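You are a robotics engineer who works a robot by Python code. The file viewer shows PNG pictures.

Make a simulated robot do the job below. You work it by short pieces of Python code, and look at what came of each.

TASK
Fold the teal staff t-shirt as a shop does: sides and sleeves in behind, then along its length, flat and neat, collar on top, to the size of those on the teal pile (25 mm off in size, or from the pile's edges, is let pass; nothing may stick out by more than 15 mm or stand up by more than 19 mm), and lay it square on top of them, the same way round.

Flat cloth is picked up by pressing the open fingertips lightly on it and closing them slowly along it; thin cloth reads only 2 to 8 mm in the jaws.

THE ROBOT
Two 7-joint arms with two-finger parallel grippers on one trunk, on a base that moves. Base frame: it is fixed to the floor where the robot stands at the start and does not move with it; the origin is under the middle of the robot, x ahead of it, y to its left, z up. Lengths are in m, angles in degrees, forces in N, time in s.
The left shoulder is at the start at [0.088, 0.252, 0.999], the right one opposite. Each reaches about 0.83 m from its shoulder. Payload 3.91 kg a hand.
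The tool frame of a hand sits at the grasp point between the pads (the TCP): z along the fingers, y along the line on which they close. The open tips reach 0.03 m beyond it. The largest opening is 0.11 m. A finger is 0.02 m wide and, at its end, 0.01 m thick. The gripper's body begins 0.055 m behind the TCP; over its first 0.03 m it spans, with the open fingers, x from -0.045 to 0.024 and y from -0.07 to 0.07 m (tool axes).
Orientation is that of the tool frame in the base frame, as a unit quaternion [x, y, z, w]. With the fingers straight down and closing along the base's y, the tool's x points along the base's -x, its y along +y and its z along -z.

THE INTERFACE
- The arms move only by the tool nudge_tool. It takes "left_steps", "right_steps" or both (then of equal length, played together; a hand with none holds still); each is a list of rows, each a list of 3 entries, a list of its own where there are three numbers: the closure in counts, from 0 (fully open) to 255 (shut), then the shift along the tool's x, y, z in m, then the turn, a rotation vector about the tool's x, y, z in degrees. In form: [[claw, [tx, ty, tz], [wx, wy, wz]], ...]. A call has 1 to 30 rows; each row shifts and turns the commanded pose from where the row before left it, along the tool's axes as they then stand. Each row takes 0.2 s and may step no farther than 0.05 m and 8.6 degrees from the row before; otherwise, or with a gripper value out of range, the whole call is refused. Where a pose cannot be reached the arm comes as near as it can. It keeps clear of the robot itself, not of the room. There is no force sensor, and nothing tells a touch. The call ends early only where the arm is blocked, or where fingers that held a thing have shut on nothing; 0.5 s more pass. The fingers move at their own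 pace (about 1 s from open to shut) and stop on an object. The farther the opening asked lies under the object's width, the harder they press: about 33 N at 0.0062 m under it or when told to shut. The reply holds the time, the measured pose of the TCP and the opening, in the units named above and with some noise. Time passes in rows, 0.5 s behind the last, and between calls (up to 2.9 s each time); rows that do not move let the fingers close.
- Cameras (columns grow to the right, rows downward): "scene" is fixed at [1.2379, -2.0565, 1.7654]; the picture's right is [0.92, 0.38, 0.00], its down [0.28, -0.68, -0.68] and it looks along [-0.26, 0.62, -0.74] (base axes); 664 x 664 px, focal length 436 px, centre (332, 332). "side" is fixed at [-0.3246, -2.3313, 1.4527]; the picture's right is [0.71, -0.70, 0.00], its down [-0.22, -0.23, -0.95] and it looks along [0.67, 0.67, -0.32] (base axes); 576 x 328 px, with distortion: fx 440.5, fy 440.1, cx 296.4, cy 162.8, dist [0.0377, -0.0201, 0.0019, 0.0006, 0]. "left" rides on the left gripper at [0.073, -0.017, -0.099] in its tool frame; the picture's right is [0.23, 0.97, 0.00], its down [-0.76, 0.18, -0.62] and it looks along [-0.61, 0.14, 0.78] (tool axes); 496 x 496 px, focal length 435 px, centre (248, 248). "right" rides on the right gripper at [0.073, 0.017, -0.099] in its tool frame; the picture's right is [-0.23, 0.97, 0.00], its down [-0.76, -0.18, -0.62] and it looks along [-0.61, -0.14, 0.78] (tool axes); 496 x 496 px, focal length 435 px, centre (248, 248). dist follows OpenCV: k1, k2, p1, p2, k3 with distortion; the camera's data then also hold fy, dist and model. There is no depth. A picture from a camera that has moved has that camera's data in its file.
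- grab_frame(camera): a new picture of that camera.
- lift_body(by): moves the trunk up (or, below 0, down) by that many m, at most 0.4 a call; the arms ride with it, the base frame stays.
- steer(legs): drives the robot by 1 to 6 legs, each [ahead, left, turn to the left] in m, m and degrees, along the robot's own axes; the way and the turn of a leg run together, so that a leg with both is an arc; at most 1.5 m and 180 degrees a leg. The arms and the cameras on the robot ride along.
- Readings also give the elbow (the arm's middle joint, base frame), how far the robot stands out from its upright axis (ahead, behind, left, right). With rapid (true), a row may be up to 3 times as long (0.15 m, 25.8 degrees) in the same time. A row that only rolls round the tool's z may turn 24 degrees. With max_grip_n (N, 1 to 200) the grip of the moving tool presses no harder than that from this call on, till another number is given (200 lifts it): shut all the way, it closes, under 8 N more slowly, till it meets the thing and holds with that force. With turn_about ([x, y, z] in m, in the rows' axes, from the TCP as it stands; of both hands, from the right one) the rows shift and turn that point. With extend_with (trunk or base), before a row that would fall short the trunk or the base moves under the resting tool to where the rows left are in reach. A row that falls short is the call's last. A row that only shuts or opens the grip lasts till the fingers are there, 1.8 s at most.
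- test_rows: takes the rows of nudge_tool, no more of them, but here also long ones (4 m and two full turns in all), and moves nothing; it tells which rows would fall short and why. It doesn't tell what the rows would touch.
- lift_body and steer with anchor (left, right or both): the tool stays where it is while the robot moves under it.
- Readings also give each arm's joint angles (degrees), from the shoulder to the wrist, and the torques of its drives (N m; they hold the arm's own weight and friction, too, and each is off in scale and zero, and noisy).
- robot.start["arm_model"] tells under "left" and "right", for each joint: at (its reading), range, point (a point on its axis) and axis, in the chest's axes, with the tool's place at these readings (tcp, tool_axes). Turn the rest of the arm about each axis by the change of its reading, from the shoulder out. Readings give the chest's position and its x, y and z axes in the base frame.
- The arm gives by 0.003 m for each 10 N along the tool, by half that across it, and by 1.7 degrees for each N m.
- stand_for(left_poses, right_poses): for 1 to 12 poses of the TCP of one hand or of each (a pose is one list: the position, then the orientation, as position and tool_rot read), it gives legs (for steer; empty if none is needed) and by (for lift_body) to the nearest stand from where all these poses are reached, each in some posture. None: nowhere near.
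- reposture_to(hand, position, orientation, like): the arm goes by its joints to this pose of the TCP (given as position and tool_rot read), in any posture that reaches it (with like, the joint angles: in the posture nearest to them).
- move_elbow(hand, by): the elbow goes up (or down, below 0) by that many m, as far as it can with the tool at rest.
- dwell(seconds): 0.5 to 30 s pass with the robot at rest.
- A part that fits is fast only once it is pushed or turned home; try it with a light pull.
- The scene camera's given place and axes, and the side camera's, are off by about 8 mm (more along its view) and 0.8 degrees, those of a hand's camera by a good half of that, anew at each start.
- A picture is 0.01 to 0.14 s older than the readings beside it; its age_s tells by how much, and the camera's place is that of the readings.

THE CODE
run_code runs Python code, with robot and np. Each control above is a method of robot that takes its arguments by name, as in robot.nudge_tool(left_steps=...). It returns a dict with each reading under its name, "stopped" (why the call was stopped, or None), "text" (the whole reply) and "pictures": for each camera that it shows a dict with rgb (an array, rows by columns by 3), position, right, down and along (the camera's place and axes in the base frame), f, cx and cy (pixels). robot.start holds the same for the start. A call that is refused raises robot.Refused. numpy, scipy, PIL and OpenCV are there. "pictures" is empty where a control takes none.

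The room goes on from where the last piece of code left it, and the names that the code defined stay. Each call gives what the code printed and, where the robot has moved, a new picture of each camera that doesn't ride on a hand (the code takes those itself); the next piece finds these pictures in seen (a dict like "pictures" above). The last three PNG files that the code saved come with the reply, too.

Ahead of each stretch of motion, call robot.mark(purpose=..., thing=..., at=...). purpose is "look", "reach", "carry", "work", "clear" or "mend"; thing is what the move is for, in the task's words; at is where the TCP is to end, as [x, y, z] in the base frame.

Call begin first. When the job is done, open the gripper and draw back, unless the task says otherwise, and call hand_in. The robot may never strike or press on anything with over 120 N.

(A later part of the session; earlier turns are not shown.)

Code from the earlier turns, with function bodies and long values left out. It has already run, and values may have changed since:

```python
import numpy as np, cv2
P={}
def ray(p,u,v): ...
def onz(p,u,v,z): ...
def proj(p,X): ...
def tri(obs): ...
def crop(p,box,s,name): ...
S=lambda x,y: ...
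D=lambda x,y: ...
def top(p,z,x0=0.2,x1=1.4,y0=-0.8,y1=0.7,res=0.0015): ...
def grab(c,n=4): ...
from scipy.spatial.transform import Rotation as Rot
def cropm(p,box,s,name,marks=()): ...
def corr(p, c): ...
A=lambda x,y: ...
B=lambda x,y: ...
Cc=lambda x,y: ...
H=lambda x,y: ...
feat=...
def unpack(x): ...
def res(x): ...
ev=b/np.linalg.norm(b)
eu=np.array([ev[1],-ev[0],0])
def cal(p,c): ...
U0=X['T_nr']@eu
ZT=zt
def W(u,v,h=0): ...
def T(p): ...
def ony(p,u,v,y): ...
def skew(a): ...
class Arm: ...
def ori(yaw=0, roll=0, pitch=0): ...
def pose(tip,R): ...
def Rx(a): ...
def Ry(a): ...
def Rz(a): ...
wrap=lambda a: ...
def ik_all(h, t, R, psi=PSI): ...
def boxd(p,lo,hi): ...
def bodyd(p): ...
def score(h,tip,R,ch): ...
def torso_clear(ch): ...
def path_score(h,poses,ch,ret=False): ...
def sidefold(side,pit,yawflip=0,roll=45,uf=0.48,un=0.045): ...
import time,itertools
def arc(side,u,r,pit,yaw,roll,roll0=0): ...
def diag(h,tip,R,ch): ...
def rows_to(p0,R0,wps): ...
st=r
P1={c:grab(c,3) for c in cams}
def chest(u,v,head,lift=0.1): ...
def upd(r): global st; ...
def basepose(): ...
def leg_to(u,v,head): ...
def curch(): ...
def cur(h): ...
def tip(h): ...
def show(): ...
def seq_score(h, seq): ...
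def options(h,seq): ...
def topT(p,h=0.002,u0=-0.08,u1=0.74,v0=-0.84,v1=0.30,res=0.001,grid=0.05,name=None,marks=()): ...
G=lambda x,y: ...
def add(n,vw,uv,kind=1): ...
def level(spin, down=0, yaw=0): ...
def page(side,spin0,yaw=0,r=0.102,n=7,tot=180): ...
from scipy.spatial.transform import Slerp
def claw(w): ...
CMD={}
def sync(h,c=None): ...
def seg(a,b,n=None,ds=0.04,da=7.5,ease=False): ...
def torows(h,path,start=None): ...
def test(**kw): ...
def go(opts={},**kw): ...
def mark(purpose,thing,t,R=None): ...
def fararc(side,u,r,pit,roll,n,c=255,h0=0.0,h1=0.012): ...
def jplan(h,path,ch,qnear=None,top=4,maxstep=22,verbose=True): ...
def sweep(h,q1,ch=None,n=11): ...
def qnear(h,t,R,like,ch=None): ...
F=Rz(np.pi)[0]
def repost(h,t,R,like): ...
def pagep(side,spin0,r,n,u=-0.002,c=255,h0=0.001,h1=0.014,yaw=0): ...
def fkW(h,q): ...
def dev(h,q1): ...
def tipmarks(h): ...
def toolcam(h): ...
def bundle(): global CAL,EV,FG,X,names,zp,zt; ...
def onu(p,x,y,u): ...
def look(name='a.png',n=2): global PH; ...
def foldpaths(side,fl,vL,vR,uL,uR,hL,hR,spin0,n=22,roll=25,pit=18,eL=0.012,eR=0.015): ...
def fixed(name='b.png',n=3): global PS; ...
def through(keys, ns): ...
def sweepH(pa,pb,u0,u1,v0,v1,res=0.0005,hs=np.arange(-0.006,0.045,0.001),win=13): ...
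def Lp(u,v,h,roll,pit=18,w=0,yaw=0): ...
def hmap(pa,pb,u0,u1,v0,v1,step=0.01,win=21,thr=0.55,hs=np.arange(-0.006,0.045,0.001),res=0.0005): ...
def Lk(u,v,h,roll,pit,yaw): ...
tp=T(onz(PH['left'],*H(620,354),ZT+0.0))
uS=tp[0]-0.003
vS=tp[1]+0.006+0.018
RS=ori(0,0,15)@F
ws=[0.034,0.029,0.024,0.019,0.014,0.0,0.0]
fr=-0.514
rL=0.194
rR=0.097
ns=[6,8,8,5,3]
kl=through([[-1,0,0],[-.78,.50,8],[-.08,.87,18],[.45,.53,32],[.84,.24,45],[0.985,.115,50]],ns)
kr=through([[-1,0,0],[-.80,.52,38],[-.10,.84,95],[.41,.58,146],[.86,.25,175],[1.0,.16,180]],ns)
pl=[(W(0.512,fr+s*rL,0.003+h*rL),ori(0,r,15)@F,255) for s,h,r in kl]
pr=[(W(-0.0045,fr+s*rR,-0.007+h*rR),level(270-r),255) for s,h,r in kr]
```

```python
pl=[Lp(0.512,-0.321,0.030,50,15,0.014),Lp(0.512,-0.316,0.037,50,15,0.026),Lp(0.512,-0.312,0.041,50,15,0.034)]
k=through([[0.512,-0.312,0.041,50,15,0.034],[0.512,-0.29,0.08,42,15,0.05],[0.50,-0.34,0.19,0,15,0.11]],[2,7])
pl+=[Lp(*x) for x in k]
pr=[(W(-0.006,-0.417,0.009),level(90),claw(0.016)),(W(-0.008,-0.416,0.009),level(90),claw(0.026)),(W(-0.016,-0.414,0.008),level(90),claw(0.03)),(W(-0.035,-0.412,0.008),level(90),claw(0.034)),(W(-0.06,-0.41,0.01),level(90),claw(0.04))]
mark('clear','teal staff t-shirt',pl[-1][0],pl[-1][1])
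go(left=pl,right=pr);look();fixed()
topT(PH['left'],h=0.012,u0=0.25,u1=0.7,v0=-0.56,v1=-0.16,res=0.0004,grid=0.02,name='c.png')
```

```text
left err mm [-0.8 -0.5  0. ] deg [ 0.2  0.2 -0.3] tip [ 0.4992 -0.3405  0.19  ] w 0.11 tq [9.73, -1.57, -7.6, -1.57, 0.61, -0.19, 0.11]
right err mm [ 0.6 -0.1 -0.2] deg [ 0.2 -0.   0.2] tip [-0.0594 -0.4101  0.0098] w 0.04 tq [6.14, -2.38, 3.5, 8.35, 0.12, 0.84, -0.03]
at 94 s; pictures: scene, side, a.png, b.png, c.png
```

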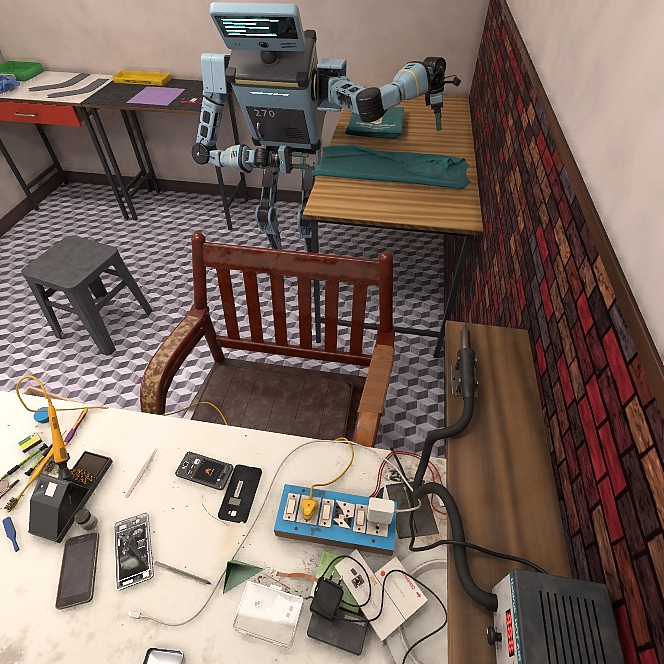

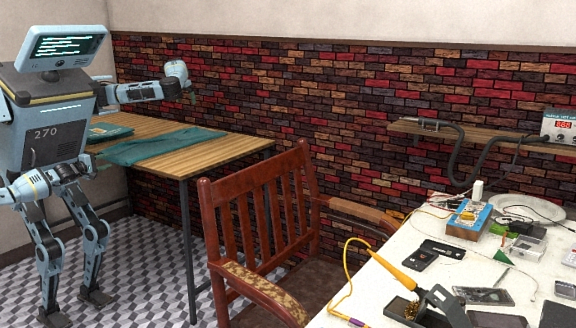

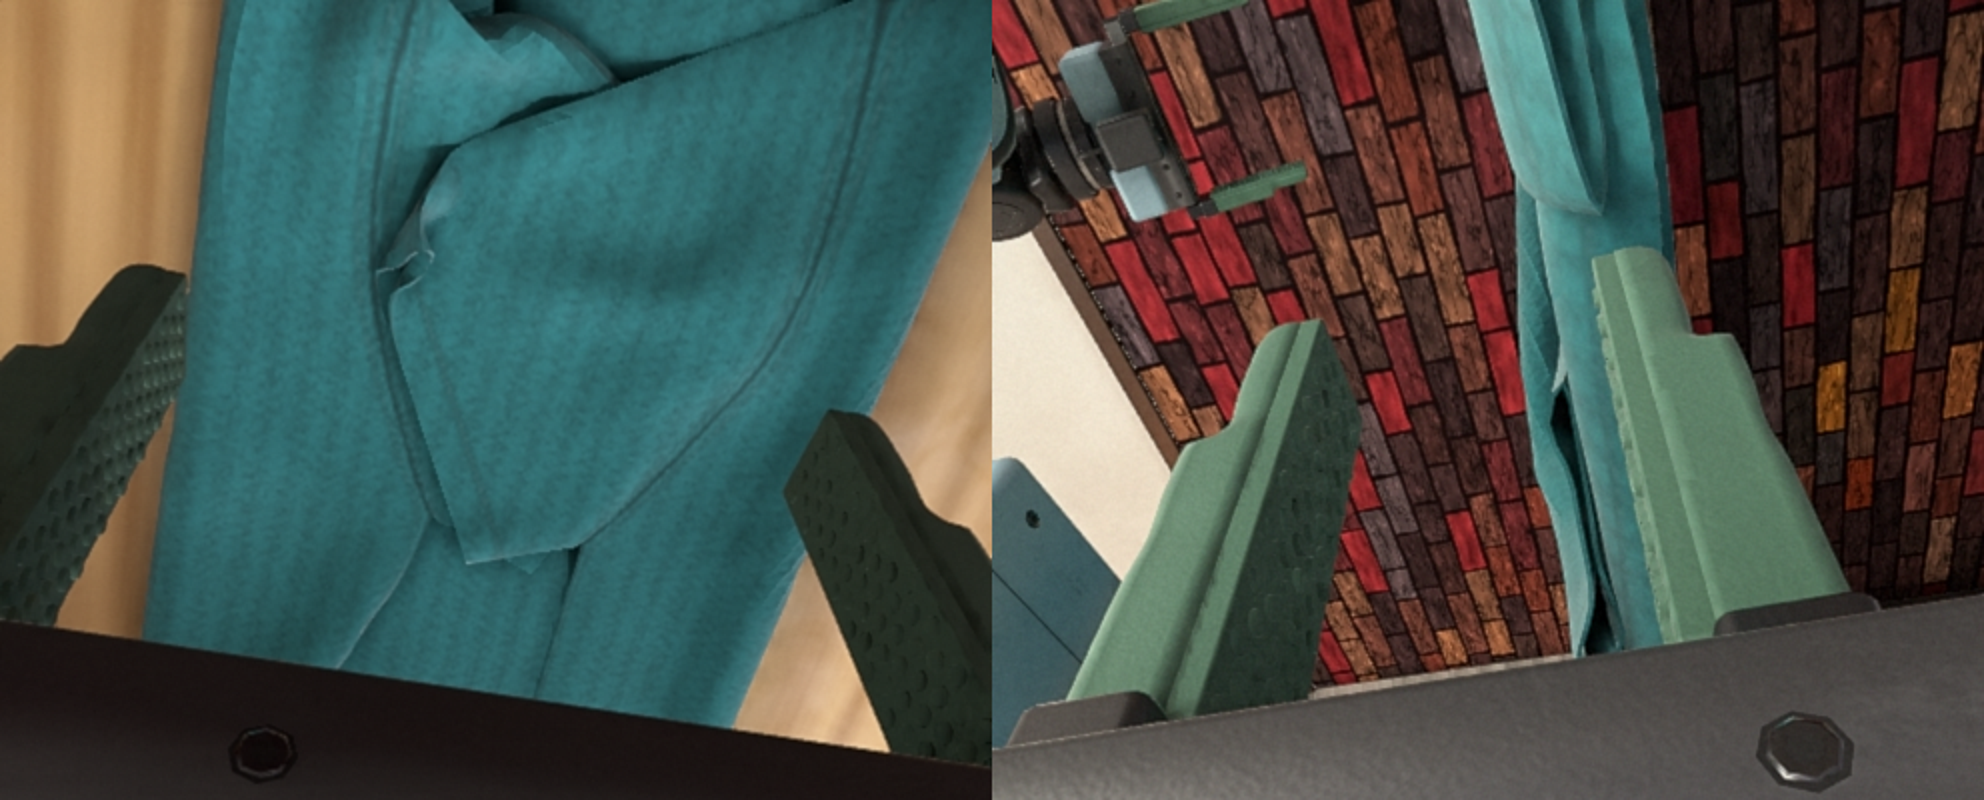

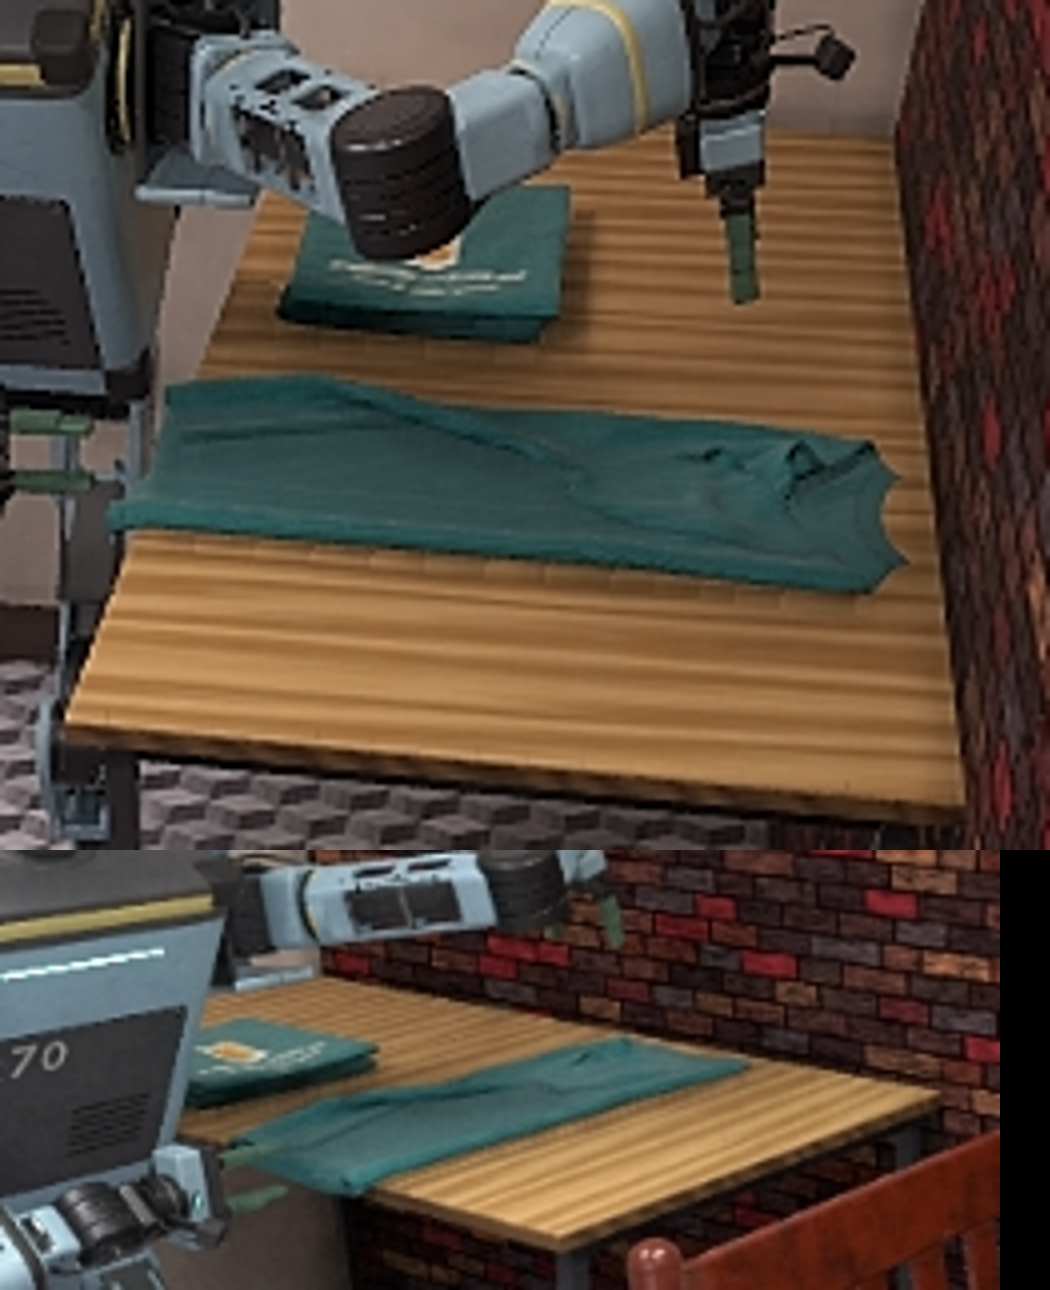

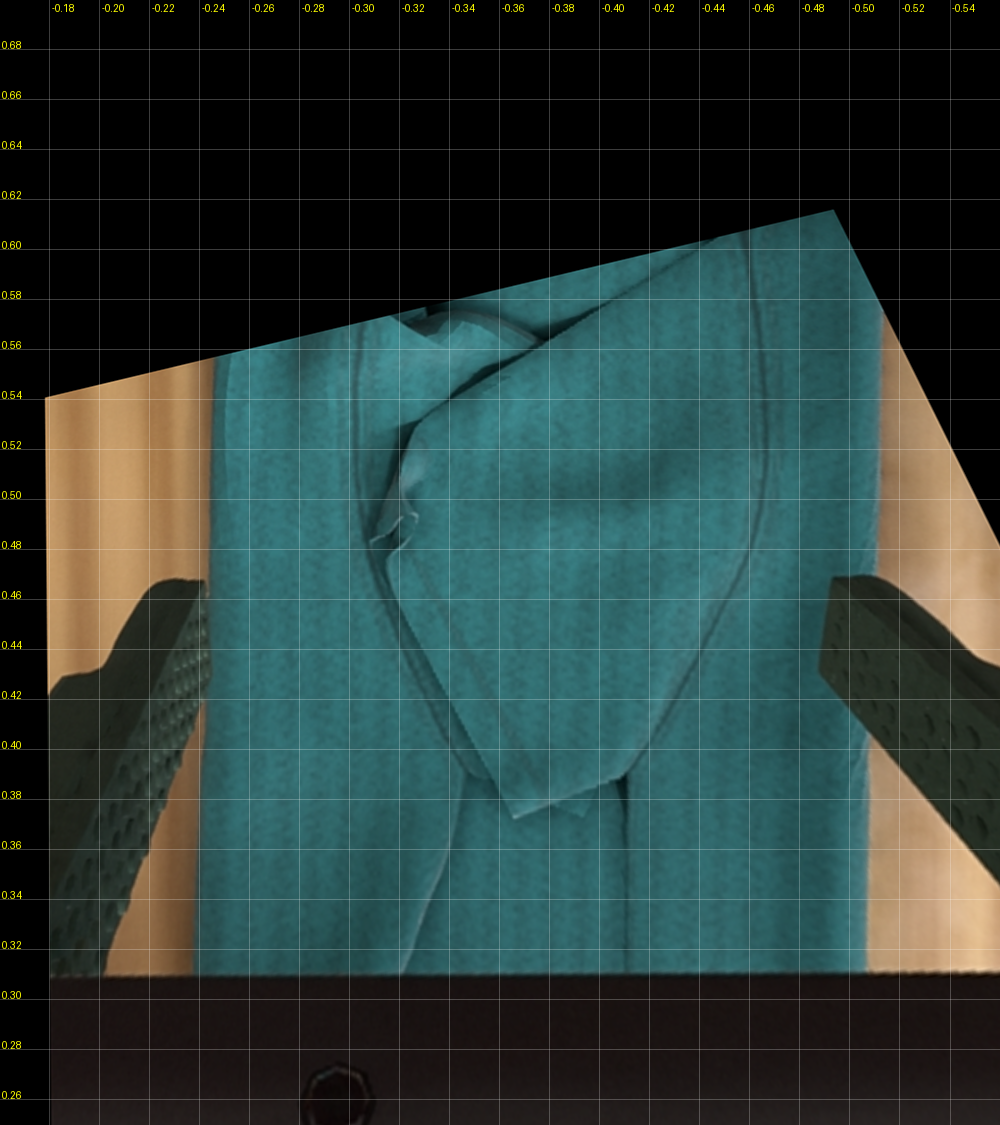

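```python
P8=PH
q1=cal(P1['left'],'left');q0=cal(P['left'],'left')
for h in (0.02,0.035):
    print(h,[T(onz(q1,*G(*xy),ZT+h)).round(3) for xy in ((0,490),(15,468),(384,468),(398,495),(45,620))])
sc=cal(P['scene'],'scene');sd=cal(P['side'],'side')
for n in ('pile1','pile2','pile3','pile4'):
    Xx,e=tri([({'scene':sc,'side':sd,'left':q0,'l1':q1}[c],*uv) for c,uv in feat[n][1]]);print(n,T(Xx).round(3),np.round(e,3))
topT(q1,h=0.03,u0=0.0,u1=0.42,v0=-0.14,v1=0.32,res=0.0004,grid=0.02,name='a.png')
hmap(q0,q1,0.14,0.36,-0.10,0.22,step=0.02,win=31,hs=np.arange(-0.006,0.06,0.001))
```

```text
0.02 [array([0.318, 0.26 , 0.02 ]), array([0.34 , 0.255, 0.02 ]), array([ 0.346, -0.073,  0.02 ]), array([ 0.319, -0.085,  0.02 ]), array([0.209, 0.186, 0.02 ])]
0.035 [array([0.311, 0.251, 0.035]), array([0.332, 0.246, 0.035]), array([ 0.337, -0.073,  0.035]), array([ 0.311, -0.084,  0.035]), array([0.204, 0.178, 0.035])]
pile1 [0.063 0.227 0.038] [0.001 0.001]
pile2 [0.337 0.231 0.037] [0. 0.]
pile3 [ 0.34  -0.071  0.031] [0.005 0.007 0.001 0.002]
pile4 [ 0.073 -0.064  0.028] [0.001 0.001]
       210  190  170  150  130  110   90   70   50   30   10  -10  -30  -50  -70  -90
0.350   27   27    .    .    .    .   26    .   26   26   44   43   33   33   27   -6
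0.330    .   34   35    .    .   30   34   35   30   34   36   36   36   36    8    3
0.310    .   27    .    .    .    .   41    .   28   -3   33   28   39    .   -6   13
0.290    .   18   15   22    .    .   26    .    .   41   35   30   28   31    9   -6
0.270    .    .   27   27   24    .    6    .   23   31   28   33   31    .   20   -6
0.250    .    .    9   28   14   12   11   11   13   14   39   30   45   59   39   -6
0.230    .    .   21   35   33   32   31   29   28   30   29   31   23   59   58   -5
0.210    .    .    .   48   36   34   31   23   31   35   36   31   25   54   21   -6
0.190    .    .    .    .   33   35   31   32   31   35   38   27   21   59   15   -6
0.170    .    .    .    .   37   33   33   29   29   29   39   40   27   35   27   -6
0.150    .    .    .    .    .    .    .   54   40    .   28   43   33   55   58   -6
at 94 s; pictures: a.png
```

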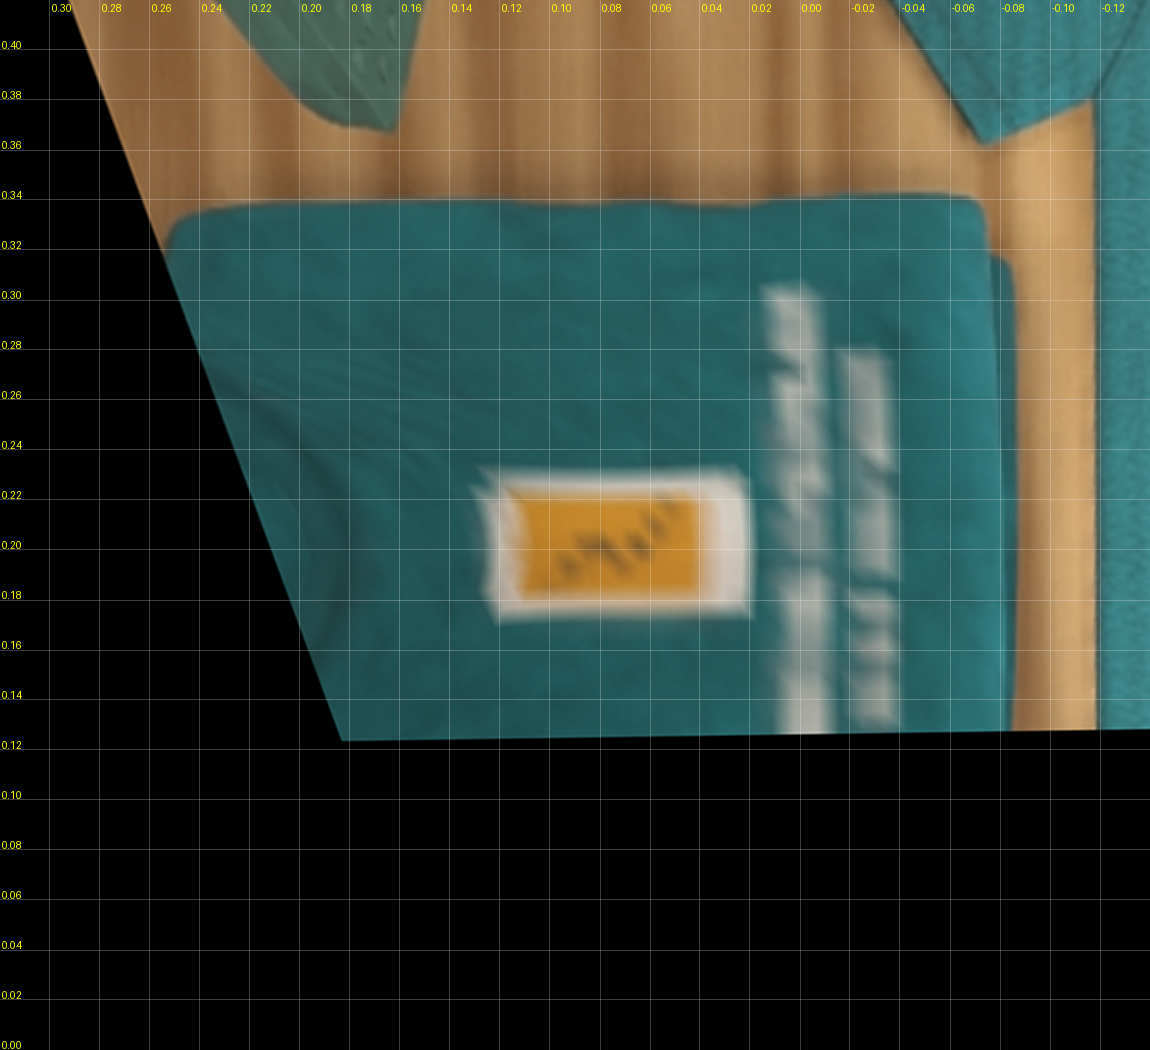

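```python
sc=cal(P['scene'],'scene')
print('wall foot',[T(onz(sc,*xy,0)).round(3) for xy in ((70,183),(170,193),(245,200))])
VWALL=0.56
def score2(h,tip_,R,ch):
    s,q=score(h,tip_,R,ch)
    return s,q
# torso clearance with the measured body (front plane 0.108, half width 0.175, bottom -0.31) and thighs
def torso_u(ch):
    c,A_=ch
    pts=np.array([[.11,y,z] for y in(-.175,.175) for z in np.linspace(-.32,.1,43)]+[[.15,-.07,z] for z in np.linspace(-.25,-.15,6)])
    Pw=pts@A_.T+c;u=Pw@eu-U0;h=Pw[:,2]-ZT
    m=(h<0.035)&(h>-0.035);return u[m].max() if m.any() else -9
def Rp(pit,roll=0,yaw=0): return ori(yaw,roll,pit)
for lift in (0.06,0.10,0.13):
  for ub in (-0.08,-0.11,-0.14):
    ch=chest(ub,-0.375,0,lift)
    print(lift,ub,'torso u %.3f'%torso_u(ch),[(p,round(score('left',W(0.632,-0.255,0),Rp(p),ch)[0].max(),1)) for p in (0,10,20,30,40)])
```

```text
wall foot [array([-2.24 ,  0.548, -0.802]), array([-1.385,  0.531, -0.802]), array([-0.78 ,  0.526, -0.802])]
0.06 -0.08 torso u 0.006 [(0, np.float64(-99.0)), (10, np.float64(27.0)), (20, np.float64(40.2)), (30, np.float64(44.9)), (40, np.float64(48.2))]
0.06 -0.11 torso u -0.024 [(0, np.float64(-99.0)), (10, np.float64(1.1)), (20, np.float64(30.4)), (30, np.float64(40.7)), (40, np.float64(44.7))]
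0.06 -0.14 torso u -0.054 [(0, np.float64(-99.0)), (10, np.float64(-99.0)), (20, np.float64(9.8)), (30, np.float64(32.0)), (40, np.float64(40.5))]
0.1 -0.08 torso u -0.011 [(0, np.float64(-99.0)), (10, np.float64(21.1)), (20, np.float64(38.4)), (30, np.float64(43.3)), (40, np.float64(46.6))]
0.1 -0.11 torso u -0.041 [(0, np.float64(-99.0)), (10, np.float64(-99.0)), (20, np.float64(24.6)), (30, np.float64(38.7)), (40, np.float64(42.9))]
0.1 -0.14 torso u -0.071 [(0, np.float64(-99.0)), (10, np.float64(-99.0)), (20, np.float64(-99.0)), (30, np.float64(25.9)), (40, np.float64(38.2))]
0.13 -0.08 torso u -0.067 [(0, np.float64(-99.0)), (10, np.float64(14.5)), (20, np.float64(35.1)), (30, np.float64(41.8)), (40, np.float64(45.2))]
0.13 -0.11 torso u -0.097 [(0, np.float64(-99.0)), (10, np.float64(-99.0)), (20, np.float64(18.5)), (30, np.float64(35.7)), (40, np.float64(41.2))]
0.13 -0.14 torso u -0.127 [(0, np.float64(-99.0)), (10, np.float64(-99.0)), (20, np.float64(-99.0)), (30, np.float64(19.5)), (40, np.float64(33.8))]
at 94 s; pictures: none, as the robot has not moved
```

```python
show()
VWALL=0.53
def wall_ok(h,tip_,R,ch):
    c,A_=ch;s,q=score(h,tip_,R,ch)
    if q is None: return s,q
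    r=ik_all(h,A_.T@(tip_-0.03*R[:,2]-c),A_.T@R);ew=r[1]@A_.T+c;wv=(A_@r[2]+c)@ev
    cl=np.minimum(VWALL-0.075-ew@ev,VWALL-0.07-wv)
    return np.minimum(s,cl*500+10),q
def body_wall(u,v,head,lift):
    c,A_=chest(u,v,head,lift)
    pts=np.array([[x,y,z] for x in(-.16,.12) for y in(-.18,.18) for z in(-.45,.1)]+[[x,y,0] for x in(-.07,.12) for y in(-.345,.345)])
    return VWALL-((pts@A_.T+c)@ev).max()
def G3(spin,down,yaw): return level(spin,down,yaw)
t0=time.time();out=[]
for lift in (0.1,0.2):
 for head in (-60,-45,-30,-15,0):
  for ub in (-0.2,-0.28,-0.36,-0.44):
   for vb in (0.05,0.1,0.15,0.2,0.25):
    if body_wall(ub,vb,head,lift)<0.025: continue
    ch=chest(ub,vb,head,lift)
    if torso_u(ch)>-0.03: continue
    res={}
    for h,uu in (('left',0.295),('right',0.115)):
        b=[]
        for psi in (-15,0,15,30,45,60):
            m=max(min(wall_ok(h,W(uu,vv,hh),G3(sp,dn,-90+psi),ch)[0].max() for vv,hh,dn in ((0.235,0.06,30),(-0.03,0.33,45))) for sp in (90,-90))
            b.append(round(m))
        res[h]=b
    out.append((min(max(res['left'][:4]),max(res['right'][:5])),lift,head,ub,vb,res))
out.sort(key=lambda x:-x[0])
for o in out[:16]: print(o)
print(time.time()-t0)
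```

```text
t 94.1 base [ -0.219  -0.196 -89.752] chest z 1.1029
left tip [ 0.4992 -0.3405  0.19  ] w 0.11 q [125.6, 30.0, 71.7, 106.2, 92.2, 93.2, -46.0] tq [9.73, -1.57, -7.6, -1.57, 0.61, -0.19, 0.11]
right tip [-0.0594 -0.4101  0.0098] w 0.04 q [45.2, 23.9, -78.0, 120.4, 62.6, -12.5, -132.0] tq [6.14, -2.38, 3.5, 8.35, 0.12, 0.84, -0.03]
(-4, 0.2, 0, -0.36, 0.15, {'left': [-99, -99, 11, 12, 17, 13], 'right': [-99, -99, -99, -16, -4, 3]})
(-8, 0.2, 0, -0.28, 0.15, {'left': [10, 15, 6, 7, 23, 19], 'right': [-99, -99, -18, -12, -8, -16]})
(-9, 0.1, 0, -0.36, 0.15, {'left': [-99, -99, -2, -2, 13, 12], 'right': [-99, -99, -22, -11, -9, -21]})
(-12, 0.1, 0, -0.36, 0.1, {'left': [-99, -99, 6, 0, 13, 22], 'right': [-99, -99, -99, -99, -12, -21]})
(-12, 0.2, 0, -0.28, 0.1, {'left': [17, 20, 8, 8, 25, 28], 'right': [-99, -99, -99, -27, -12, -16]})
(-14, 0.2, -15, -0.28, 0.15, {'left': [11, 11, 7, 4, 23, 22], 'right': [-99, -99, -99, -27, -14, -9]})
(-15, 0.1, 0, -0.28, 0.15, {'left': [-3, -1, -4, -8, 3, 14], 'right': [-99, -19, -15, -28, -44, -44]})
(-16, 0.1, 0, -0.2, 0.15, {'left': [-3, -4, -7, -12, -4, -13], 'right': [-16, -24, -44, -62, -63, -44]})
(-17, 0.2, 0, -0.2, 0.15, {'left': [7, -2, -3, 4, 21, 20], 'right': [-26, -18, -17, -23, -39, -44]})
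(-17, 0.2, 0, -0.36, 0.1, {'left': [-99, -99, 23, 17, 26, 23], 'right': [-99, -99, -99, -99, -17, -4]})
(-19, 0.1, -15, -0.36, 0.15, {'left': [-99, 14, 10, 6, 4, 16], 'right': [-99, -99, -99, -99, -19, -16]})
(-22, 0.2, -15, -0.36, 0.15, {'left': [4, 20, 14, 8, 26, 31], 'right': [-99, -99, -99, -99, -22, -8]})
(-23, 0.2, -15, -0.2, 0.15, {'left': [8, 7, 5, 3, 14, 10], 'right': [-99, -99, -29, -23, -36, -44]})
(-23, 0.2, 0, -0.2, 0.1, {'left': [10, 3, 0, 4, 23, 19], 'right': [-99, -99, -99, -23, -39, -52]})
(-25, 0.2, -30, -0.28, 0.15, {'left': [12, 11, 10, 13, 18, 13], 'right': [-99, -99, -99, -99, -25, -13]})
(-28, 0.1, 0, -0.28, 0.1, {'left': [7, 4, 1, -2, 2, 14], 'right': [-99, -99, -99, -28, -44, -56]})
2.82293701171875
at 94 s; pictures: none, as the robot has not moved
```

```python
t0=time.time();out=[]
combos=[(psi,dn) for dn in (25,45,65) for psi in (0,30,60,80)]
for lift in (0.0,0.1,0.2):
 for head in (-45,-30,-15,0,15,30,45):
  for ub in (-0.2,-0.28,-0.36,-0.44):
   vbs=[v for v in np.arange(-0.1,0.3,0.02) if body_wall(ub,v,head,lift)>0.025][::-1][:6:5]
   for vb in vbs:
    ch=chest(ub,vb,head,lift)
    if torso_u(ch)>-0.03: continue
    res={}
    for h,uu in (('left',0.295),('right',0.115)):
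        res[h]=np.array([round(max(min(wall_ok(h,W(uu,vv,hh),G3(sp,d2,-90+psi),ch)[0].max() for vv,hh,d2 in ((0.235,0.06,dn),(0.1,0.19,dn))) for sp in (90,-90))) for psi,dn in combos])
    out.append((lift,head,ub,round(vb,2),res))
for i,cb in enumerate(combos):
    best=sorted(out,key=lambda o:-min(o[4]['right'][i],o[4]['left'][:8].max()))[:3]
    print('right psi,down',cb)
    for o in best: print('    ',o[:4],'R',o[4]['right'][i],'L',o[4]['left'].tolist())
print(time.time()-t0)
```

```text
right psi,down (0, 25)
     (0.1, 45, -0.2, np.float64(0.04)) R 5 L [-99, 14, 15, 1, -5, 10, 10, 4, -14, -3, -1, -4]
     (0.1, 30, -0.2, np.float64(0.12)) R 4 L [0, 0, 12, -6, 7, 3, 9, 1, 1, 7, 5, 2]
     (0.1, 30, -0.28, np.float64(0.12)) R 4 L [-99, 10, 12, 6, -99, 9, 8, 2, -99, -9, -6, -10]
right psi,down (30, 25)
     (0.1, 30, -0.36, np.float64(0.12)) R 6 L [-99, 1, 6, -1, -99, -99, -5, -10, -99, -99, -99, -99]
     (0.1, 45, -0.28, np.float64(0.04)) R 6 L [-99, 3, 8, 2, -99, -8, -1, -5, -99, -99, -24, -23]
     (0.2, 30, -0.36, np.float64(0.12)) R 5 L [-99, -99, 4, -2, -99, -99, -7, -12, -99, -99, -99, -99]
right psi,down (60, 25)
     (0.2, 15, -0.44, np.float64(0.12)) R 9 L [-99, -99, 14, 8, -99, -99, -99, -99, -99, -99, -99, -99]
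     (0.1, 15, -0.44, np.float64(0.12)) R 8 L [-99, -99, 18, 11, -99, -99, 4, -1, -99, -99, -99, -99]
     (0.2, 45, -0.28, np.float64(0.04)) R 8 L [-99, -99, 7, 3, -99, -99, -1, -5, -99, -99, -99, -23]
right psi,down (80, 25)
     (0.2, 0, -0.36, np.float64(0.14)) R 15 L [-99, 15, 27, 28, 20, 21, 21, 22, 13, 26, 29, 25]
     (0.2, 0, -0.44, np.float64(0.14)) R 15 L [-99, 18, 27, 29, -99, 18, 27, 24, -99, -99, -99, -99]
     (0.1, 15, -0.44, np.float64(0.12)) R 14 L [-99, -99, 18, 11, -99, -99, 4, -1, -99, -99, -99, -99]
right psi,down (0, 45)
     (0.2, 45, -0.2, np.float64(0.04)) R 20 L [-99, 17, 18, 11, -99, 9, 10, 5, -99, -2, -1, -3]
     (0.2, 30, -0.2, np.float64(0.12)) R 15 L [14, 14, 18, 12, 11, 13, 13, 8, 2, 7, 6, 2]
     (0.2, 30, -0.28, np.float64(0.12)) R 16 L [-99, 14, 14, 7, -99, 8, 8, 2, -99, -10, -6, -9]
right psi,down (30, 45)
     (0.2, 45, -0.2, np.float64(0.04)) R 15 L [-99, 17, 18, 11, -99, 9, 10, 5, -99, -2, -1, -3]
     (0.2, 30, -0.28, np.float64(0.12)) R 15 L [-99, 14, 14, 7, -99, 8, 8, 2, -99, -10, -6, -9]
     (0.1, 30, -0.28, np.float64(0.12)) R 10 L [-99, 10, 12, 6, -99, 9, 8, 2, -99, -9, -6, -10]
right psi,down (60, 45)
     (0.1, 15, -0.44, np.float64(0.12)) R 16 L [-99, -99, 18, 11, -99, -99, 4, -1, -99, -99, -99, -99]
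     (0.2, 30, -0.36, np.float64(0.02)) R 15 L [-99, -99, 18, 13, -99, -99, 9, 6, -99, -99, -99, -99]
     (0.2, 15, -0.36, np.float64(0.12)) R 14 L [-99, 21, 22, 18, -99, 18, 19, 13, -99, -99, 3, -1]
right psi,down (80, 45)
     (0.1, 0, -0.44, np.float64(0.16)) R 19 L [-99, 13, 26, 25, -99, 18, 15, 15, -99, -99, -99, -99]
     (0.1, 15, -0.44, np.float64(0.12)) R 19 L [-99, -99, 18, 11, -99, -99, 4, -1, -99, -99, -99, -99]
     (0.2, 0, -0.44, np.float64(0.14)) R 16 L [-99, 18, 27, 29, -99, 18, 27, 24, -99, -99, -99, -99]
right psi,down (0, 65)
     (0.2, 30, -0.28, np.float64(0.02)) R 19 L [-99, 24, 28, 22, -99, 20, 22, 17, -99, 7, 10, 8]
     (0.2, 30, -0.36, np.float64(0.02)) R 18 L [-99, -99, 18, 13, -99, -99, 9, 6, -99, -99, -99, -99]
     (0.1, 30, -0.2, np.float64(0.02)) R 17 L [18, 8, 21, 16, 21, 7, 9, 14, 16, 17, 19, 17]
right psi,down (30, 65)
     (0.2, 15, -0.36, np.float64(0.12)) R 20 L [-99, 21, 22, 18, -99, 18, 19, 13, -99, -99, 3, -1]
     (0.2, 30, -0.28, np.float64(0.02)) R 18 L [-99, 24, 28, 22, -99, 20, 22, 17, -99, 7, 10, 8]
     (0.2, 30, -0.36, np.float64(0.02)) R 21 L [-99, -99, 18, 13, -99, -99, 9, 6, -99, -99, -99, -99]
right psi,down (60, 65)
     (0.2, 15, -0.36, np.float64(0.12)) R 25 L [-99, 21, 22, 18, -99, 18, 19, 13, -99, -99, 3, -1]
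     (0.1, 15, -0.36, np.float64(0.12)) R 19 L [-99, 12, 22, 19, -99, 14, 12, 13, -99, -99, 4, 0]
     (0.1, 15, -0.44, np.float64(0.12)) R 21 L [-99, -99, 18, 11, -99, -99, 4, -1, -99, -99, -99, -99]
right psi,down (80, 65)
     (0.1, 0, -0.36, np.float64(0.16)) R 21 L [7, 3, 18, 22, 14, -4, 5, 8, 13, 14, 11, 11]
     (0.1, 0, -0.44, np.float64(0.16)) R 21 L [-99, 13, 26, 25, -99, 18, 15, 15, -99, -99, -99, -99]
     (0.2, 0, -0.36, np.float64(0.14)) R 19 L [-99, 15, 27, 28, 20, 21, 21, 22, 13, 26, 29, 25]
8.337362051010132
at 94 s; pictures: none, as the robot has not moved
```

```python
LF=0.15;VB=-0.375
cA,cB,cC,cD=chest(-0.42,VB,0,LF),chest(-0.085,VB,0,LF),chest(-0.335,VB,0,LF),chest(-0.54,VB,0,LF)
print('torso u',torso_u(cB))
def seqfold(v):
    s=[]
    for u,h,p in through([[-0.02,0.16,0],[0.0,0.02,0],[0.0,0.14,10]],[3,3]): s.append((W(u,v,h),Rp(p),0,cA))
    for u,h,p in through([[0.335,0.14,10],[0.6,0.08,18],[0.625,0,18],[0.55,0.11,45],[0.42,0.22,85]],[6,2,5,6]): s.append((W(u,v,h),Rp(p),0,cB))
    for ub in np.linspace(-0.085,-0.335,6)[1:]: s.append((W(0.42,v,0.22),Rp(85),0,chest(ub,VB,0,LF)))
    for u,h,p in through([[0.215,0.22,85],[0.1,0.12,98],[0.005,0.035,105]],[4,4]): s.append((W(u,v,h),Rp(p),0,cD))
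    return s
for h,v in (('left',-0.255),('right',-0.495)):
    o=jplan(h,seqfold(v),None,top=5,maxstep=30)
    print(o[0][::3].round())
# path of the right fingertips during the turn
lg=leg_to(-0.42,VB,0);print(lg)
x,y,hd=st['robot x, y, heading'];Rh=Rz(np.radians(hd))[0];rel={h:Rh.T@(CMD[h][0]-[x,y,0]) for h in CMD}
for s in np.linspace(0.1,1,10):
    th=np.radians(lg[2])*s;V=np.array([[np.sin(th),-(1-np.cos(th))],[1-np.cos(th),np.sin(th)]])/th
    o=np.array([x,y,0])+Rh@np.r_[V@np.array(lg[:2])*s,0];R_=Rh@Rz(th)[0]
    print(T(o)[:2].round(2),T(o+R_@rel['right']).round(2),T(o+R_@rel['left']).round(2))
```

```text
torso u -0.07885024307015143
left cost 73 margin 4.0 [119.  35. -99. 120.  87. -83.  85.] [100.  34. -81. 112.  26. -82.  78.] [ 58.  29. -82.  97. -74. -76. 109.] dq 176.0
[[ 119.   35.  -99.  120.   87.  -83.   85.]
 [ 111.   35.  -99.  117.   78.  -81.   84.]
 [ 120.   35.  -90.  115.   80.  -88.   80.]
 [ 115.   25.  -90.   83.   74.  -80.   60.]
 [ 108.   14.  -90.   56.   71.  -70.   46.]
 [ 102.   19.  -82.   69.   56.  -71.   53.]
 [ 101.   32.  -82.  104.   33.  -79.   74.]
 [  96.   36.  -81.  125.   10.  -90.   83.]
 [  85.   36.  -82.  140.  -23. -100.   79.]
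 [  95.   34.  -81.  112.  -13.  -77.   86.]
 [  94.   28.  -82.   94.  -21.  -64.   92.]
 [  76.   30.  -82.  100.  -48.  -71.  100.]
 [  62.   30.  -82.   99.  -69.  -75.  107.]]
right cost 73 margin 4.0 [119.  35. -99. 120.  87. -83.  85.] [100.  34. -81. 112.  26. -82.  78.] [ 58.  29. -82.  97. -74. -76. 109.] dq 217.0
[[ 119.   35.  -99.  120.   87.  -83.   85.]
 [ 111.   35.  -99.  117.   78.  -81.   84.]
 [ 120.   35.  -90.  115.   80.  -88.   80.]
 [ 115.   25.  -90.   83.   74.  -80.   60.]
 [ 108.   14.  -90.   56.   71.  -70.   46.]
 [ 102.   19.  -82.   69.   56.  -71.   53.]
 [ 101.   32.  -82.  104.   33.  -79.   74.]
 [  96.   36.  -81.  125.   10.  -90.   83.]
 [  85.   36.  -82.  140.  -23. -100.   79.]
 [  95.   34.  -81.  112.  -13.  -77.   86.]
 [  94.   28.  -82.   94.  -21.  -64.   92.]
 [  76.   30.  -82.  100.  -48.  -71.  100.]
 [  62.   30.  -82.   99.  -69.  -75.  107.]]
[-0.01744601054606237, -0.29834624322356507, 89.75249266292464]
[-0.25 -0.2 ] [-0.06 -0.38  0.01] [ 0.48 -0.23  0.19]
[-0.28 -0.2 ] [-0.06 -0.36  0.01] [ 0.45 -0.12  0.19]
[-0.31 -0.21] [-0.07 -0.33  0.01] [ 0.4  -0.01  0.19]
[-0.33 -0.23] [-0.08 -0.31  0.01] [0.33 0.08 0.19]
[-0.36 -0.24] [-0.09 -0.28  0.01] [0.25 0.16 0.19]
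[-0.38 -0.27] [-0.11 -0.26  0.01] [0.16 0.23 0.19]
[-0.39 -0.29] [-0.13 -0.25  0.01] [0.06 0.28 0.19]
[-0.41 -0.32] [-0.15 -0.23  0.01] [-0.05  0.32  0.19]
[-0.42 -0.35] [-0.18 -0.22  0.01] [-0.16  0.34  0.19]
[-0.42 -0.37] [-0.2  -0.22  0.01] [-0.27  0.34  0.19]
at 94 s; pictures: none, as the robot has not moved
```

```python
mark('reach','teal staff t-shirt, hem end of the folded strip',W(-0.02,-0.27,0.16),Rp(0))
upd(robot.lift_body(by=0.05))
upd(robot.steer(legs=[leg_to(-0.42,VB,0)]));show();print(st['chest position'],st['chest axes'],st['stands out'])
sync('left');sync('right')
look();fixed()
qL=qnear('left',W(-0.02,-0.27,0.16),Rp(0),[119,35,-99,120,87,-83,85]);qR=qnear('right',W(-0.02,-0.48,0.16),Rp(0),[119,35,-99,120,87,-83,85])
print(qL.round(),dev('left',qL),qR.round(),dev('right',qR));sweep('left',qL);sweep('right',qR)
```

```text
t 99.6 base [-0.424 -0.377  0.448] chest z 1.1533
left tip [-0.2898  0.3466  0.2395] w 0.11 q [126.1, 27.5, 73.6, 105.8, 88.7, 87.9, -44.6] tq [9.23, -3.27, -8.03, -2.67, 0.46, -0.28, 0.18]
right tip [-0.2123 -0.2113  0.0596] w 0.04 q [53.0, 25.0, -88.9, 119.4, 11.6, -4.3, -74.3] tq [7.67, -2.11, 4.98, 7.87, -0.15, 0.98, -0.02]
[0.0924, -0.3645, 1.1533] [[0.8749, 0.204, -0.4392], [-0.2272, 0.9738, -0.0004], [0.4276, 0.1002, 0.8984]] [0.41, 0.29, 0.78, 0.42]
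[130.  32. -98. 119. 100. -84.  85.] (np.float64(0.6636067912294719), np.float64(0.0)) [130.  33. -98. 120. 100. -84.  86.] (np.float64(0.10208941708393049), np.float64(0.022678334760973806))
  0.0 tip [-0.29  0.35  0.24] wrist [-0.29  0.29  0.45] elb [-0.09  0.06  0.4 ] body 0.55 0.51
  0.1 tip [-0.37  0.39  0.39] wrist [-0.29  0.25  0.54] elb [-0.09  0.06  0.41] body 0.59 0.48
  0.2 tip [-0.42  0.36  0.58] wrist [-0.29  0.19  0.62] elb [-0.09  0.05  0.42] body 0.56 0.44
  0.3 tip [-0.42  0.24  0.75] wrist [-0.26  0.11  0.67] elb [-0.09  0.05  0.42] body 0.49 0.36
  0.4 tip [-0.37  0.07  0.87] wrist [-0.23  0.02  0.7 ] elb [-0.09  0.04  0.43] body 0.33 0.28
  0.5 tip [-0.28 -0.13  0.89] wrist [-0.19 -0.06  0.7 ] elb [-0.09  0.04  0.43] body 0.15 0.19
  0.6 tip [-0.18 -0.31  0.81] wrist [-0.15 -0.14  0.68] elb [-0.08  0.03  0.43] body 0.04 0.11
  0.7 tip [-0.08 -0.42  0.66] wrist [-0.1  -0.2   0.63] elb [-0.08  0.03  0.43] body 0.02 0.05
  0.8 tip [-0.02 -0.44  0.47] wrist [-0.06 -0.25  0.56] elb [-0.08  0.03  0.42] body 0.15 0.08
  0.9 tip [ 0.   -0.39  0.29] wrist [-0.04 -0.27  0.47] elb [-0.08  0.03  0.42] body 0.24 0.15
  1.0 tip [-0.02 -0.27  0.16] wrist [-0.02 -0.27  0.38] elb [-0.08  0.03  0.41] body 0.28 0.20
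  0.0 tip [-0.21 -0.21  0.06] wrist [-0.21 -0.43  0.06] elb [-0.22 -0.74  0.06] body 0.16 0.16
  0.1 tip [-0.18 -0.22  0.04] wrist [-0.18 -0.44  0.08] elb [-0.18 -0.74  0.09] body 0.20 0.18
  0.2 tip [-0.14 -0.23  0.03] wrist [-0.15 -0.44  0.1 ] elb [-0.15 -0.75  0.11] body 0.23 0.20
  0.3 tip [-0.11 -0.25  0.02] wrist [-0.12 -0.44  0.12] elb [-0.12 -0.75  0.14] body 0.26 0.22
  0.4 tip [-0.08 -0.27  0.02] wrist [-0.09 -0.45  0.15] elb [-0.1  -0.76  0.18] body 0.29 0.23
  0.5 tip [-0.05 -0.3   0.03] wrist [-0.07 -0.45  0.19] elb [-0.08 -0.76  0.21] body 0.30 0.23
  0.6 tip [-0.03 -0.33  0.04] wrist [-0.05 -0.46  0.22] elb [-0.07 -0.77  0.25] body 0.32 0.23
  0.7 tip [-0.02 -0.37  0.06] wrist [-0.03 -0.46  0.26] elb [-0.06 -0.77  0.29] body 0.32 0.23
  0.8 tip [-0.01 -0.41  0.09] wrist [-0.03 -0.47  0.3 ] elb [-0.06 -0.77  0.33] body 0.31 0.22
  0.9 tip [-0.01 -0.44  0.12] wrist [-0.02 -0.47  0.34] elb [-0.06 -0.78  0.37] body 0.30 0.21
  1.0 tip [-0.02 -0.48  0.16] wrist [-0.02 -0.48  0.38] elb [-0.07 -0.78  0.41] body 0.27 0.20
at 100 s; pictures: scene, side, a.png, b.png
```

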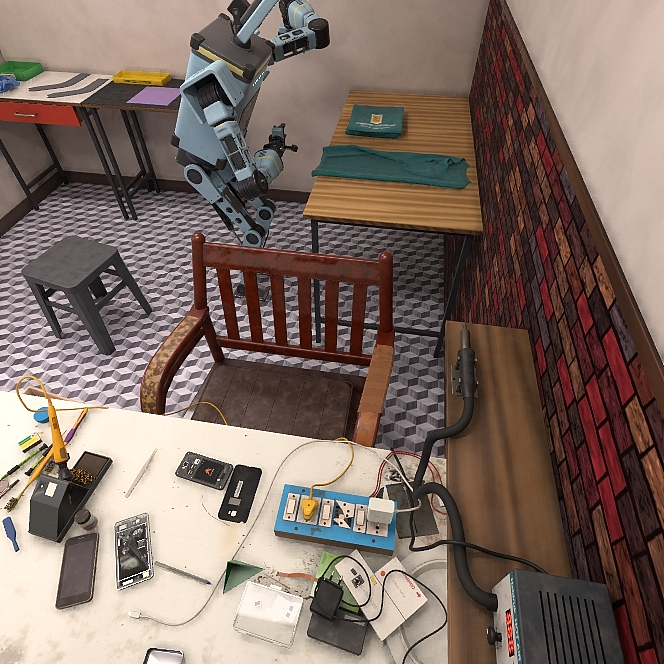

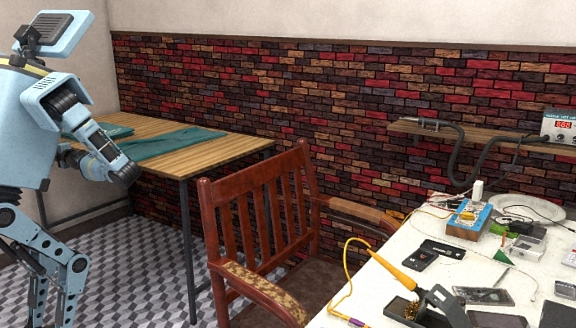

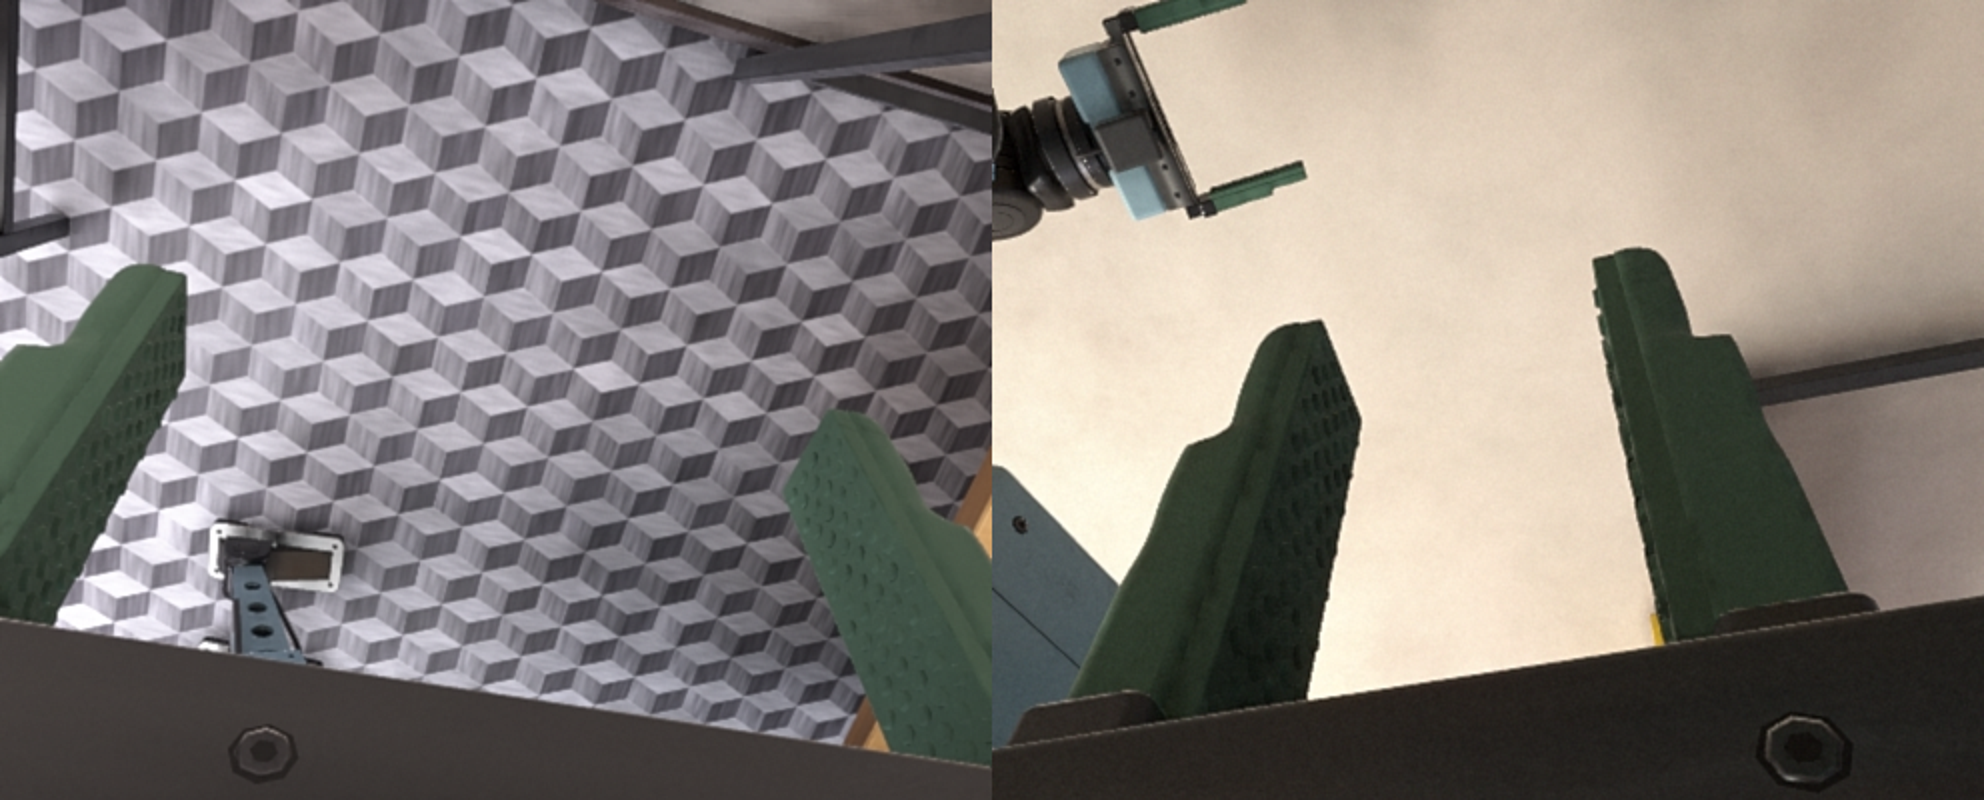

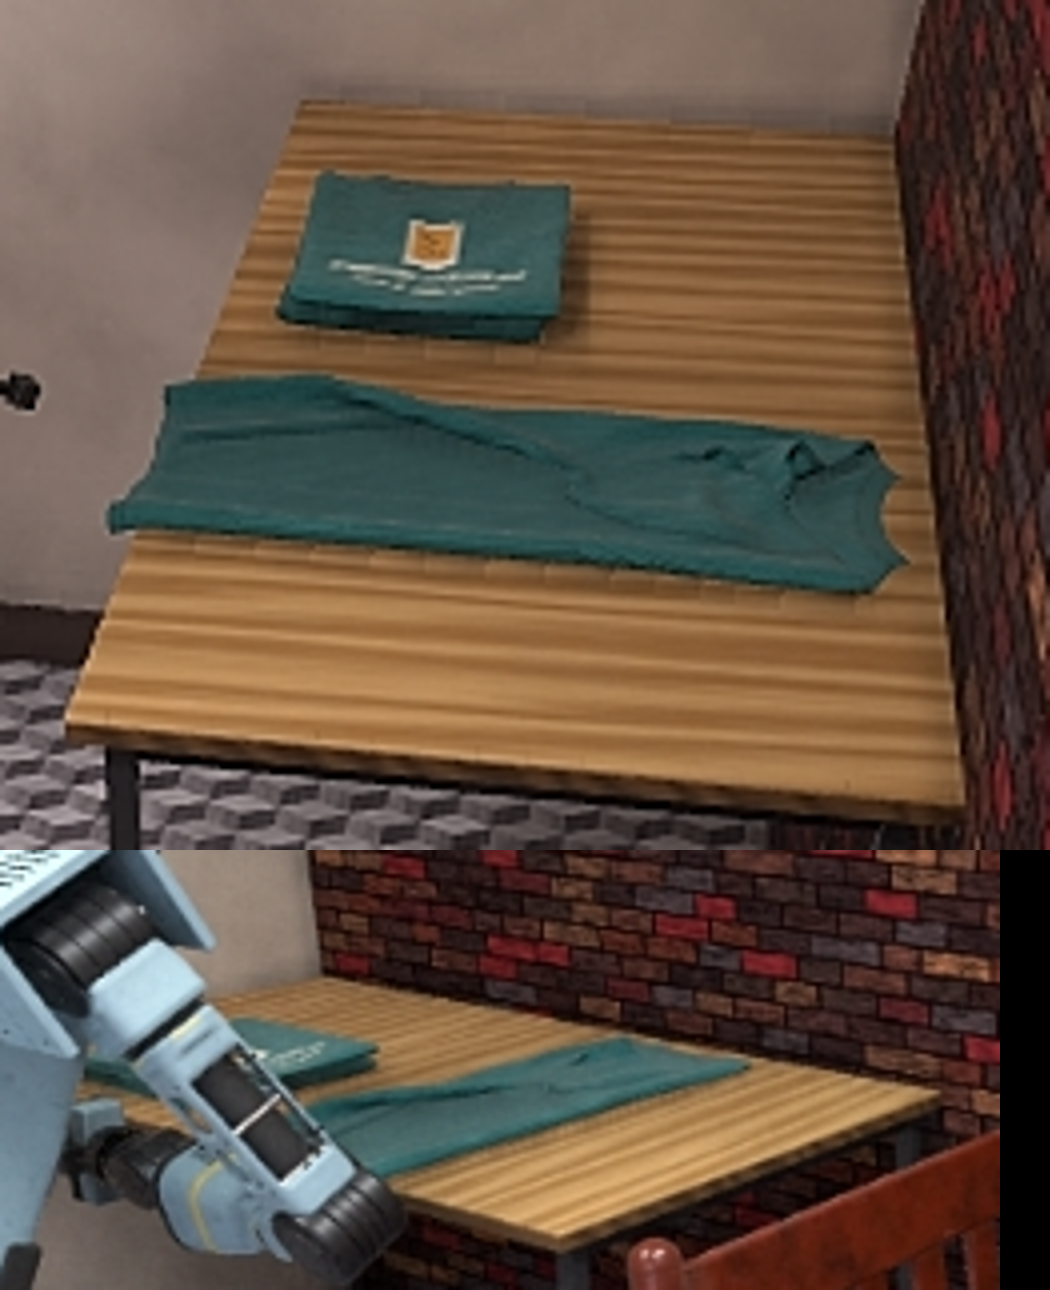

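```python
def Rq(pit,roll=0,yaw=0): return ori(yaw,roll,pit)@F
tR=W(0.12,-0.49,0.19)
mid=(W(-0.10,-0.36,0.15),Slerp([0,1],Rot.from_matrix([CMD['right'][1],Rq(0)]))(0.45).as_matrix(),claw(0.08))
pr=seg(CMD['right'],mid,7)+seg(mid,(tR,Rq(0),claw(0.11)),8)
test(right=pr)
tL=W(0.13,-0.24,0.22)
qL=qnear('left',tL,Rq(0),[125,25,-95,90,90,-84,-110]);print(qL.round(),dev('left',qL))
try:
    repost('left',tL,Rq(0),qL)
except robot.Refused as e: print(e)
show()
```

```text
every row is in reach
[ 127.   26.  -90.   84.   99.  -96. -123.] (np.float64(0.6646432791731013), np.float64(0.0))
it found no way there; nothing moved
t 99.6 base [-0.424 -0.377  0.448] chest z 1.1533
left tip [-0.2898  0.3466  0.2395] w 0.11 q [126.1, 27.5, 73.6, 105.8, 88.7, 87.9, -44.6] tq [9.23, -3.27, -8.03, -2.67, 0.46, -0.28, 0.18]
right tip [-0.2123 -0.2113  0.0596] w 0.04 q [53.0, 25.0, -88.9, 119.4, 11.6, -4.3, -74.3] tq [7.67, -2.11, 4.98, 7.87, -0.15, 0.98, -0.02]
at 100 s; pictures: scene, side
```

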